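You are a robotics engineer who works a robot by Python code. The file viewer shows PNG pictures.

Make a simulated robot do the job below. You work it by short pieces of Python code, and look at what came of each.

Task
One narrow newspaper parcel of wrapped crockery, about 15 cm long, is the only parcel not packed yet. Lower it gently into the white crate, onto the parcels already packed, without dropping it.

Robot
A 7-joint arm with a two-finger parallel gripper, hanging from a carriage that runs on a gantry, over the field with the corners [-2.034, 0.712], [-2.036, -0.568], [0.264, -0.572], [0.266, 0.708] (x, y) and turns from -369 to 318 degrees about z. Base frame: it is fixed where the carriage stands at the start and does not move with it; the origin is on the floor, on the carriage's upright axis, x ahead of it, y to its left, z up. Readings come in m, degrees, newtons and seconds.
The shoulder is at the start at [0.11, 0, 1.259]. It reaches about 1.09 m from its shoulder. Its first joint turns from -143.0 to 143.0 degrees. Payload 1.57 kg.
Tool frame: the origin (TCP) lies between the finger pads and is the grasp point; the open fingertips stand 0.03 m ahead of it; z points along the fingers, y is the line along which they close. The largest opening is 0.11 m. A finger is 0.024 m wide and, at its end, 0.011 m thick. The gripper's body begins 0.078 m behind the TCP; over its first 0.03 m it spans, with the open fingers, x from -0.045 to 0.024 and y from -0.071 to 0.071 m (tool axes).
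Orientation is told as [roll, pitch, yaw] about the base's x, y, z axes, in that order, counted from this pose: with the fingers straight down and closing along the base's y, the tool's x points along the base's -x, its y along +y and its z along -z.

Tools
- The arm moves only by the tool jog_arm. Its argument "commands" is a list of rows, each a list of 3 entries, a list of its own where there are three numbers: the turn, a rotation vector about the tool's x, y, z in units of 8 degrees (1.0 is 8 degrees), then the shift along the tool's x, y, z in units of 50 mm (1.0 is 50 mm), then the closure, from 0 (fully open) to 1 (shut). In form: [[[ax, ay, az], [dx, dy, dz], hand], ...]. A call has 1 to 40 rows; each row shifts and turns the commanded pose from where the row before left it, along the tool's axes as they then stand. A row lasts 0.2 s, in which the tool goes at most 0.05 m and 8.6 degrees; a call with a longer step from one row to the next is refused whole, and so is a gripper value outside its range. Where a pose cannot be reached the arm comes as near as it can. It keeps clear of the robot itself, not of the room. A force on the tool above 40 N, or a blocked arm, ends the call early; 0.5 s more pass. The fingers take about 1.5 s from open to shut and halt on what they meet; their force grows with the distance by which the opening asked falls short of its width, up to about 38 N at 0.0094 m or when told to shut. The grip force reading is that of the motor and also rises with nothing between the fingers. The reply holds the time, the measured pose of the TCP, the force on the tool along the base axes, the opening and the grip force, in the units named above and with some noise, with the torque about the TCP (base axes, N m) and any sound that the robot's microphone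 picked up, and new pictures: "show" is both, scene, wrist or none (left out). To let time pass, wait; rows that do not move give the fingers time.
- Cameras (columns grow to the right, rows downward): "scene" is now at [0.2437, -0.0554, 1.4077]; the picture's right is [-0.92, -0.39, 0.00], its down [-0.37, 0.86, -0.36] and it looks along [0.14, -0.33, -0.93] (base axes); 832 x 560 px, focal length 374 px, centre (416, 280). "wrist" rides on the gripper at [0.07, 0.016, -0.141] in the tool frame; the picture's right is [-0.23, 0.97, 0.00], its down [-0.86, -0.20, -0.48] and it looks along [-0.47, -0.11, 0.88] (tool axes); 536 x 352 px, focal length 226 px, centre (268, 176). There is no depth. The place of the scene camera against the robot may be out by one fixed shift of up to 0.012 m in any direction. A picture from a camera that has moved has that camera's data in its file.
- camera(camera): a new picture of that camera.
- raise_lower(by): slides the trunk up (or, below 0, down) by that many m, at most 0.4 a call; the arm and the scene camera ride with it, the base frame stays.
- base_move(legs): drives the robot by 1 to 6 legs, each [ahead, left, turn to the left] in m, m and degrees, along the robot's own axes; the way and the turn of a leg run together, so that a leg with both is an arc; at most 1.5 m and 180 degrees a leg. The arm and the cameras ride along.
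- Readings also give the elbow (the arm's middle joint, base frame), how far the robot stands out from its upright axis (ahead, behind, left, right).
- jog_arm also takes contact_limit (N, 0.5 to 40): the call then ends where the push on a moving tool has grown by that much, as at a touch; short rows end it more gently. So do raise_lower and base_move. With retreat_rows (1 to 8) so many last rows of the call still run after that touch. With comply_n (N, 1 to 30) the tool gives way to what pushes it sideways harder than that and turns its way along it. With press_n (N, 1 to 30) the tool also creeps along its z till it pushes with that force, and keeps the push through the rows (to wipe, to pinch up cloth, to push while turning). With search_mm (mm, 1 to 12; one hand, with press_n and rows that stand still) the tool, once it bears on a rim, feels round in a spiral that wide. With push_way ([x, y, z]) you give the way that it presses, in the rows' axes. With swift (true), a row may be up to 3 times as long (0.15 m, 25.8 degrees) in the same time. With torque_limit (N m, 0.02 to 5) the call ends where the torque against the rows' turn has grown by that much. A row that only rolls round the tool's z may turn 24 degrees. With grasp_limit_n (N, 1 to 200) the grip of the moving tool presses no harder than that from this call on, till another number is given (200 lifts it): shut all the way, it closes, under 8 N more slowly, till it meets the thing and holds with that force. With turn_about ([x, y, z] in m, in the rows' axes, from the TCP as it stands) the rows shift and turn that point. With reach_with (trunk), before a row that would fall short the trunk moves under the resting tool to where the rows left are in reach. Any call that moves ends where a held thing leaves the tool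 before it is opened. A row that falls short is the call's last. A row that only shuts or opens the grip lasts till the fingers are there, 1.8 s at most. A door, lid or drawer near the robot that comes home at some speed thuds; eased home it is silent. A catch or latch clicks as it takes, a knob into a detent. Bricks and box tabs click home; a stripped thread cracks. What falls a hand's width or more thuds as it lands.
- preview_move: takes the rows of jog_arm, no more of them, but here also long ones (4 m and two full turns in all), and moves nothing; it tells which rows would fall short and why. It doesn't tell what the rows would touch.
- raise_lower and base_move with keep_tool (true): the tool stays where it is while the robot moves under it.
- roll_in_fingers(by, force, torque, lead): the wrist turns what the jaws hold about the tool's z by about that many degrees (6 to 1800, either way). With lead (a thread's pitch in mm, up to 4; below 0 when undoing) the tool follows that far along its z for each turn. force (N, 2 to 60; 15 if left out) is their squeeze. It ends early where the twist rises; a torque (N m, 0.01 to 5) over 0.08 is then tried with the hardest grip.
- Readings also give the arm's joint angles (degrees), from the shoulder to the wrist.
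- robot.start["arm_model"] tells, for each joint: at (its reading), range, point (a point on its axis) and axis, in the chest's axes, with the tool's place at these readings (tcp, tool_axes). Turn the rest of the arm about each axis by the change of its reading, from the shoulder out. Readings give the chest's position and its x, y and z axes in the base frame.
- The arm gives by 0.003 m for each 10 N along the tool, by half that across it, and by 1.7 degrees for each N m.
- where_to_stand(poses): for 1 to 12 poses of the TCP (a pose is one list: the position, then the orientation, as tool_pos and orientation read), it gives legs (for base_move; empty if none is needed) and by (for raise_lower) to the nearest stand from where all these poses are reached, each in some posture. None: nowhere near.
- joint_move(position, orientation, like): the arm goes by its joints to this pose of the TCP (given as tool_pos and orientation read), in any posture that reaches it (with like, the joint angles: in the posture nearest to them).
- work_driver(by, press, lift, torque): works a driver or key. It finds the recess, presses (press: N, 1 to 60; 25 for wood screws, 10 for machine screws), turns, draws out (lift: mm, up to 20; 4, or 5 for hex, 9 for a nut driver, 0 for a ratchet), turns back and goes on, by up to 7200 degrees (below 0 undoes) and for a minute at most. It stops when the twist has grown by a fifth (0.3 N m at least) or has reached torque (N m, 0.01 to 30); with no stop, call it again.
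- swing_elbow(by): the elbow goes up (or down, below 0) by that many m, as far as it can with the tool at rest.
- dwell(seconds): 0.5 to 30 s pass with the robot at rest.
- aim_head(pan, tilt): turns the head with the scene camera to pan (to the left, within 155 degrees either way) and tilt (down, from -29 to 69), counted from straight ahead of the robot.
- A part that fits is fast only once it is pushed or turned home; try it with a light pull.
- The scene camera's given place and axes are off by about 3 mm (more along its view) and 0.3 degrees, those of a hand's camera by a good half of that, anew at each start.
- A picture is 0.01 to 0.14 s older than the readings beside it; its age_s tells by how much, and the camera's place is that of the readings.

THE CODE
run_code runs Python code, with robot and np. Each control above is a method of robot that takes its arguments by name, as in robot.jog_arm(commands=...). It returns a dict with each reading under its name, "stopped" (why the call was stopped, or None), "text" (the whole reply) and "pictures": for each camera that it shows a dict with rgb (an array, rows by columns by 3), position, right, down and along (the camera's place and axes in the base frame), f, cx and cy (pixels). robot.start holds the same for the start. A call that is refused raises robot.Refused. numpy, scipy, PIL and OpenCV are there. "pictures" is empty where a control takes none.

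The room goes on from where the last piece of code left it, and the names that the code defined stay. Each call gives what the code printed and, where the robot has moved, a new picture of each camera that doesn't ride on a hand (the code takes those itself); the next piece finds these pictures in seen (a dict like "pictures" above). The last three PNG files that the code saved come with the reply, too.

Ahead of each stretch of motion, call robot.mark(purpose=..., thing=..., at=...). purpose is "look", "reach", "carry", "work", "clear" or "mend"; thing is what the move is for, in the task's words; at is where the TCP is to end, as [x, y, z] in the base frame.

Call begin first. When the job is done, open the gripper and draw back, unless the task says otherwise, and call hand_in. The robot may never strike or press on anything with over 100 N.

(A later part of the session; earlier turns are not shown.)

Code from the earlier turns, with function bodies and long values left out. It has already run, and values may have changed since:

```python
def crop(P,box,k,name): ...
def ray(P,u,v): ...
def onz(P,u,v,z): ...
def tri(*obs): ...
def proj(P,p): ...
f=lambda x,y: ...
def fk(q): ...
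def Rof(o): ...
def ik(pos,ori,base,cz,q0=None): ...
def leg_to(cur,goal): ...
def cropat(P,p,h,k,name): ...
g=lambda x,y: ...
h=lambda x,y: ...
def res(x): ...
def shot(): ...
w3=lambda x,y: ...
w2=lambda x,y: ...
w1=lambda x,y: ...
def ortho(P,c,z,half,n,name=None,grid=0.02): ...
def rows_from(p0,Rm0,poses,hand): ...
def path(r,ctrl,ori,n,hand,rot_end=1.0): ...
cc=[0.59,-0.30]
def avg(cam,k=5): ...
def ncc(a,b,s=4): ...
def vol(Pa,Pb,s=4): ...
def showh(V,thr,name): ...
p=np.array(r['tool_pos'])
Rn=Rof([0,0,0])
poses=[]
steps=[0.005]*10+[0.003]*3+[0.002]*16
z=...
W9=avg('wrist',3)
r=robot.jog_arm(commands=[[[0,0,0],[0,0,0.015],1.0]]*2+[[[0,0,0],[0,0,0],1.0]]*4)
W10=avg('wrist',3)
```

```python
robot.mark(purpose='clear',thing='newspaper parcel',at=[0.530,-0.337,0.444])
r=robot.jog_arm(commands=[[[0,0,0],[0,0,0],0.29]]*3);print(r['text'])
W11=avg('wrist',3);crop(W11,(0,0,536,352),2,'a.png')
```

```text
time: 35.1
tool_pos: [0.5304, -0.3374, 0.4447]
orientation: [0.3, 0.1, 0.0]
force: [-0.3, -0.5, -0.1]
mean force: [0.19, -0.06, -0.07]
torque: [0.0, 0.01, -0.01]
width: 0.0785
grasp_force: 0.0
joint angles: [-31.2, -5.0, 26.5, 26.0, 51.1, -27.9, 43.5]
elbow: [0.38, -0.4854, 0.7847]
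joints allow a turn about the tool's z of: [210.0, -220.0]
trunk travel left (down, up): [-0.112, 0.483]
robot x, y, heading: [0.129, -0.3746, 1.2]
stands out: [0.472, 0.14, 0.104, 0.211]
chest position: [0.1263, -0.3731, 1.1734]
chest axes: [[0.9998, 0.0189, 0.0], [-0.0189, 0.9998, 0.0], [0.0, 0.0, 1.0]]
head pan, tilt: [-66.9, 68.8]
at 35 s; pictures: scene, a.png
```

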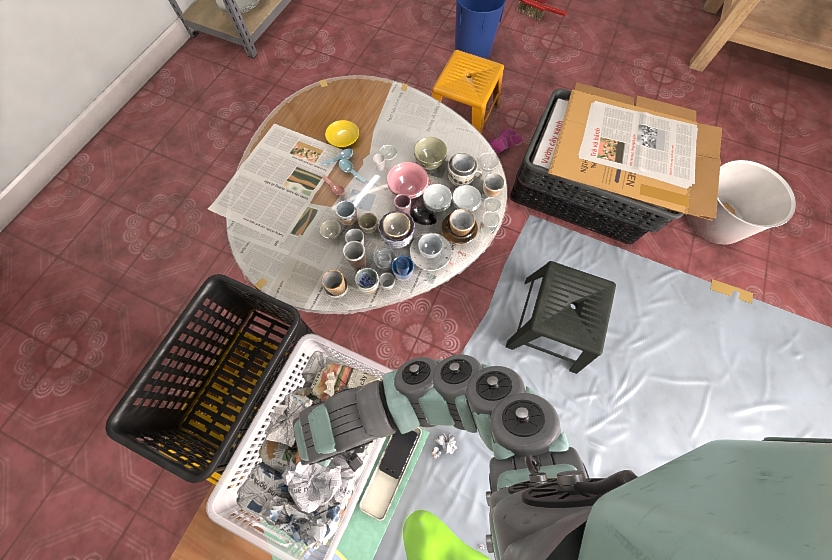

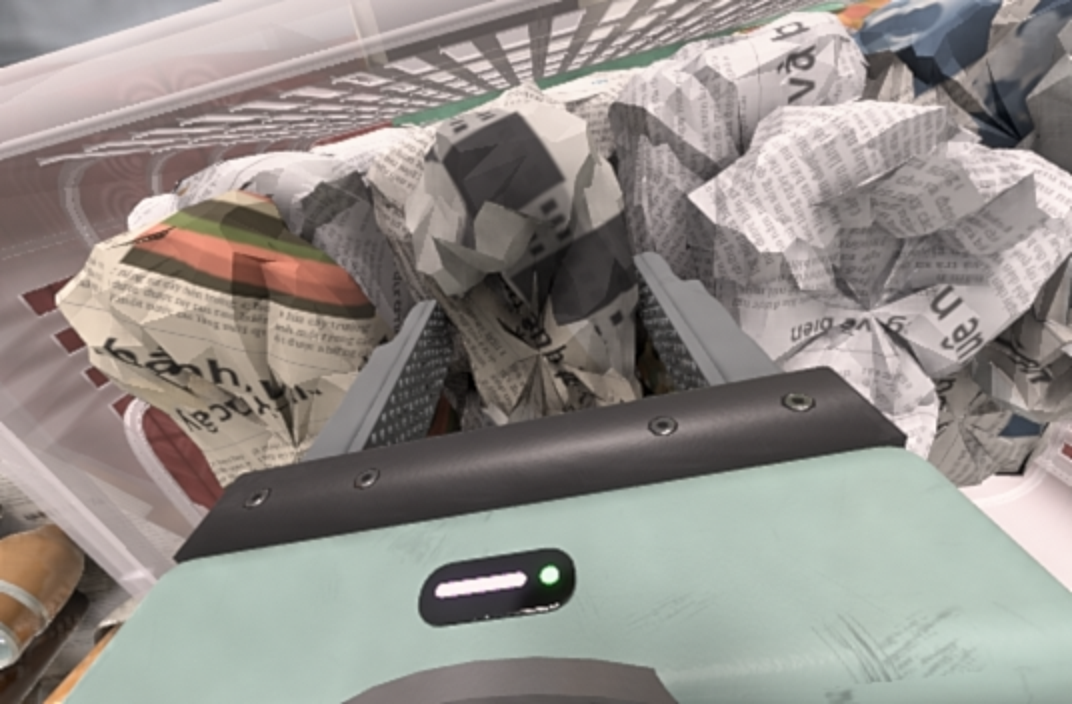

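```python
robot.mark(purpose='clear',thing='newspaper parcel',at=[0.530,-0.337,0.635])
ds=[0.004,0.008,0.012,0.016,0.02,0.024,0.028,0.028,0.024,0.016,0.009,0.003];hs=[0.29]*6+[0.2,0.1,0,0,0,0]
rows=[[[0,0,0],[0,0,-d/0.05],h_] for d,h_ in zip(ds,hs)]
pv=robot.preview_move(commands=rows)['text'];print(pv)
if pv.startswith('every'):
    r=robot.jog_arm(commands=rows);print(r['text'])
W12=avg('wrist',3);S12=avg('scene',3);crop(W12,(0,0,536,352),2,'a.png');ortho(W12,cc,0.44,0.26,800,'b.png',0.05)
```

```text
would fall short: row 12 (row 12: joint 3, 4 at its end (1 is at the shoulder); short by 0.005 m and 0.0 degrees; the last pose is in reach with the trunk moved by 0.05 m; with reach_with the robot looks for a place from which the rows are in reach)
at 35 s; pictures: scene, a.png, b.png
```

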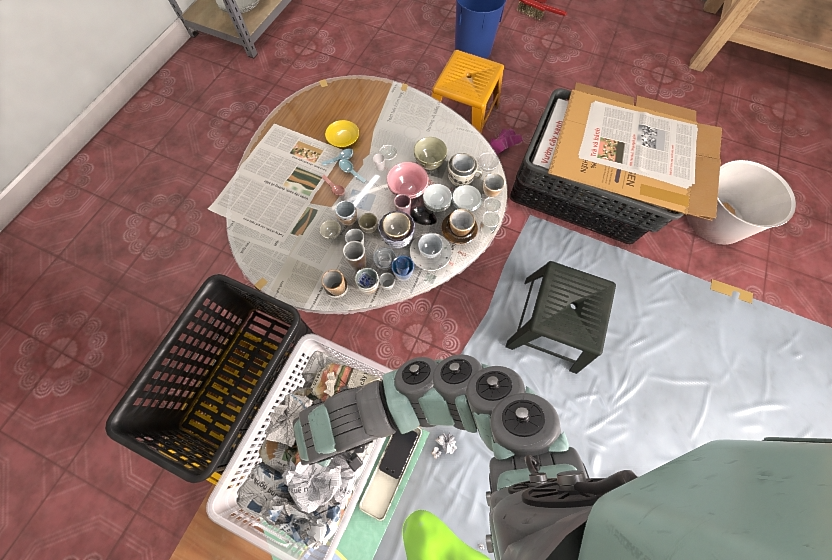

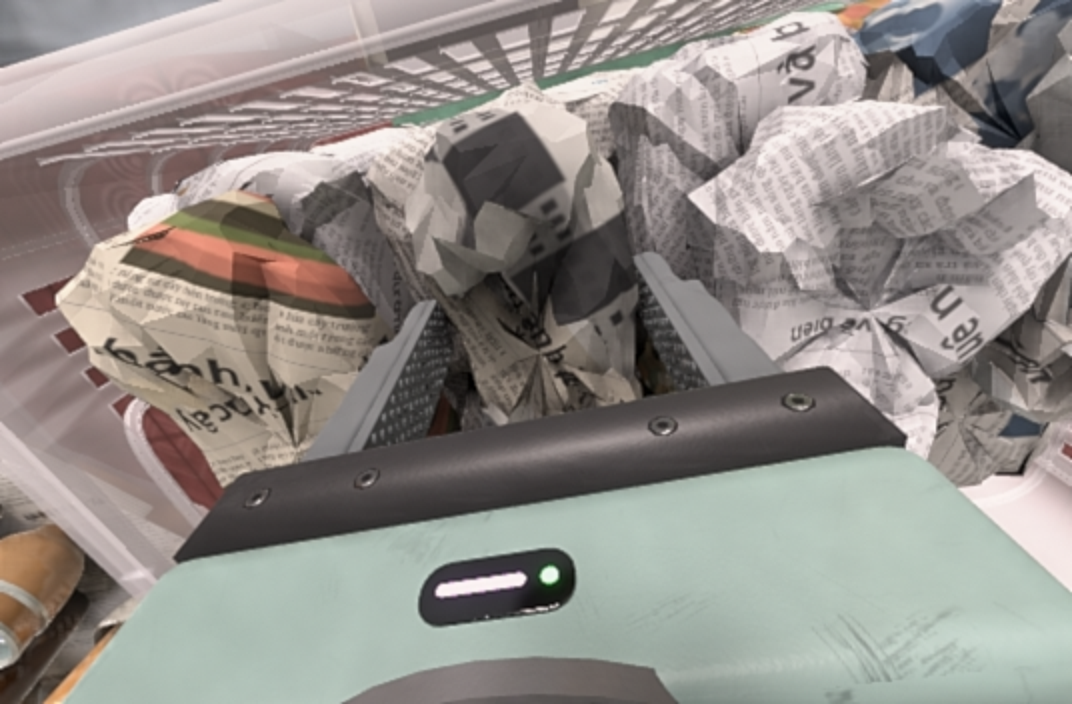

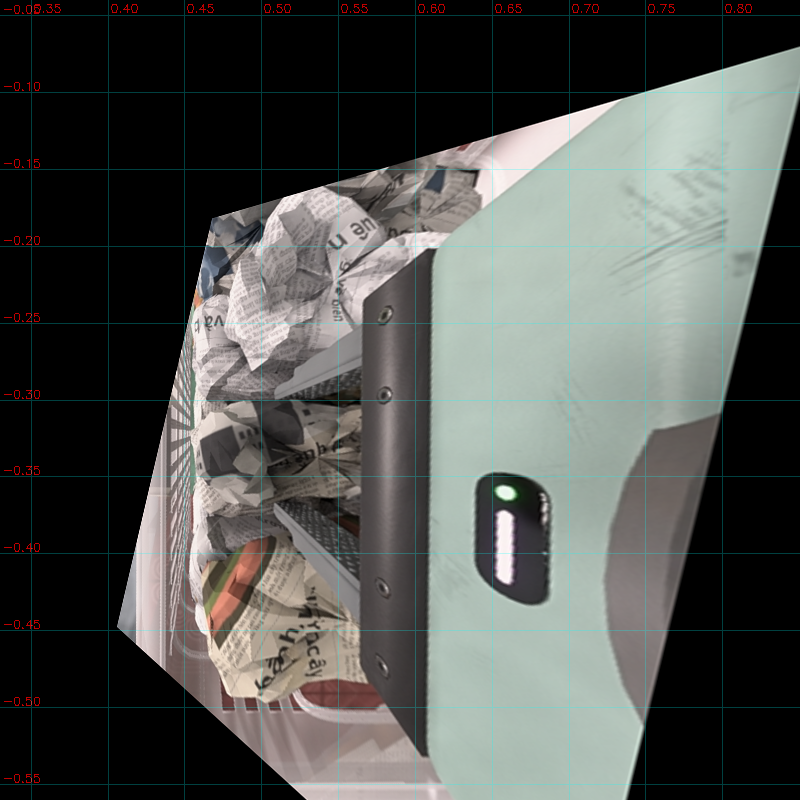

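```python
robot.mark(purpose='clear',thing='newspaper parcel',at=[0.530,-0.337,0.617])
rows=[[[0,0,0],[0,0,-0.9*d/0.05],h_] for d,h_ in zip(ds,hs)]
pv=robot.preview_move(commands=rows)['text'];print(pv)
if pv.startswith('every'):
    r=robot.jog_arm(commands=rows);print(r['text'])
W12=avg('wrist',3);S12=avg('scene',3);crop(W12,(0,0,536,352),2,'a.png');ortho(W12,cc,0.44,0.26,800,'b.png',0.05)
```

```text
every row is in reach
time: 37.9
tool_pos: [0.5316, -0.3375, 0.6147]
orientation: [-0.2, 0.1, -0.1]
force: [0.2, 0.2, -0.2]
torque: [-0.01, 0.03, 0.01]
width: 0.11
grasp_force: 0.0
joint angles: [1.7, 0.0, 31.0, 36.5, 73.3, -37.7, 52.0]
elbow: [0.3989, -0.5083, 0.8685]
joints allow a turn about the tool's z of: [120.0, -220.0]
trunk travel left (down, up): [-0.112, 0.483]
robot x, y, heading: [0.129, -0.3746, 1.2]
stands out: [0.472, 0.14, 0.1, 0.232]
chest position: [0.1263, -0.3731, 1.1733]
chest axes: [[0.9998, 0.0189, 0.0], [-0.0189, 0.9998, 0.0], [0.0, 0.0, 1.0]]
head pan, tilt: [-66.9, 68.8]
at 38 s; pictures: scene, a.png, b.png
```

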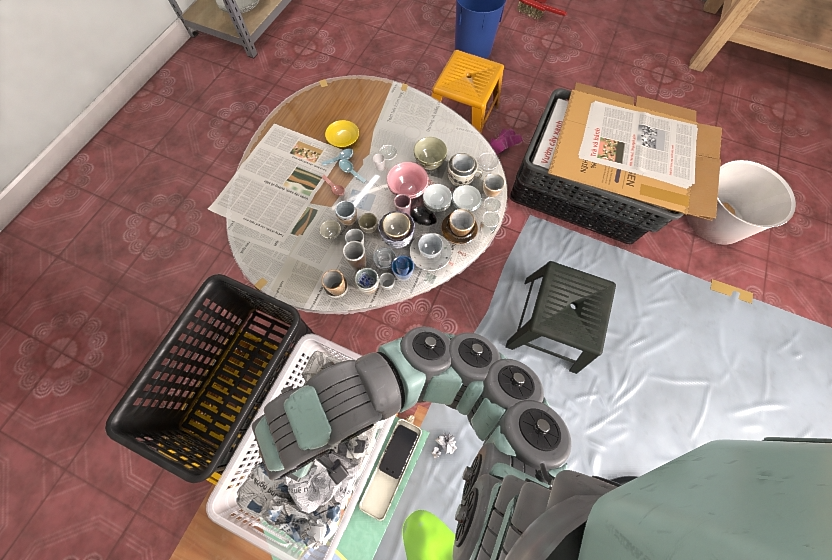

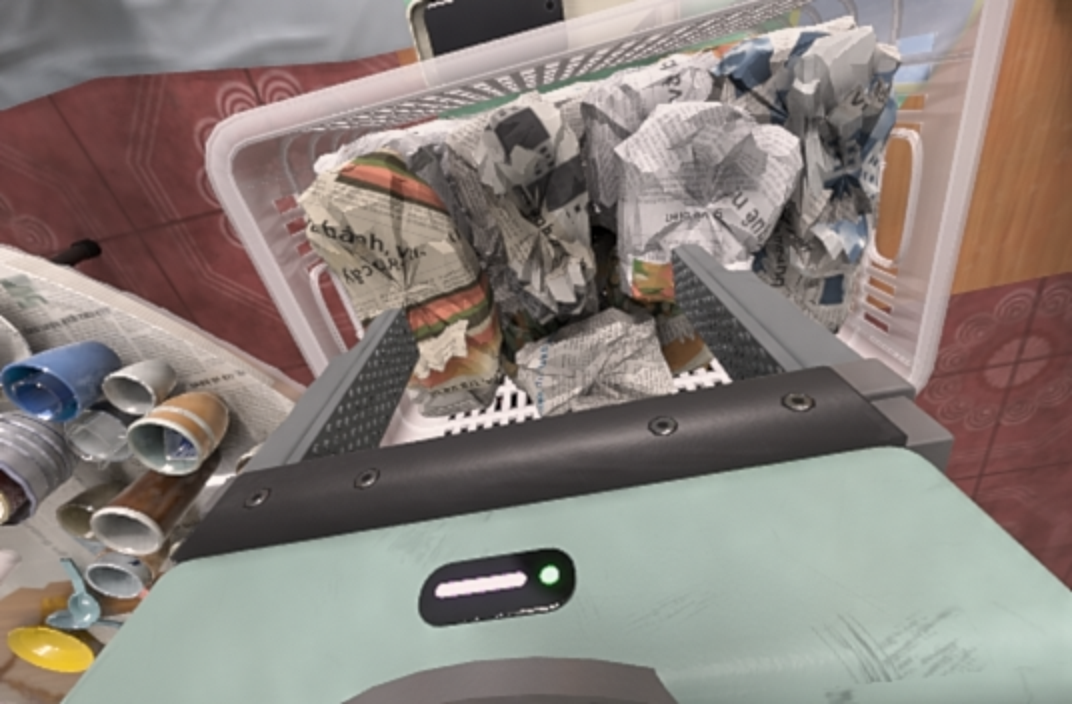

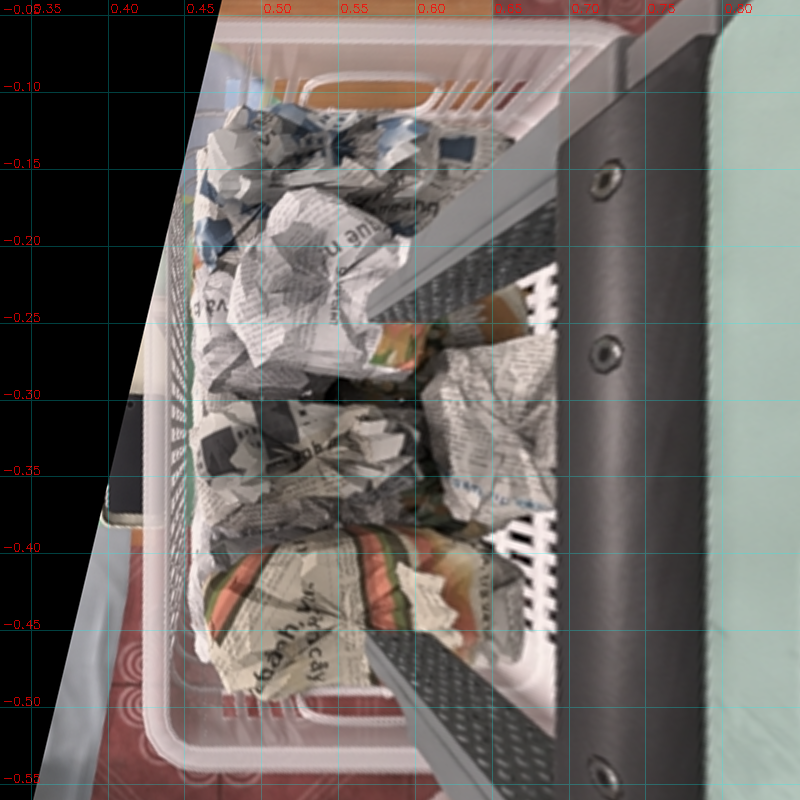

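Request:
hand_in()

```text
Handed in.
```

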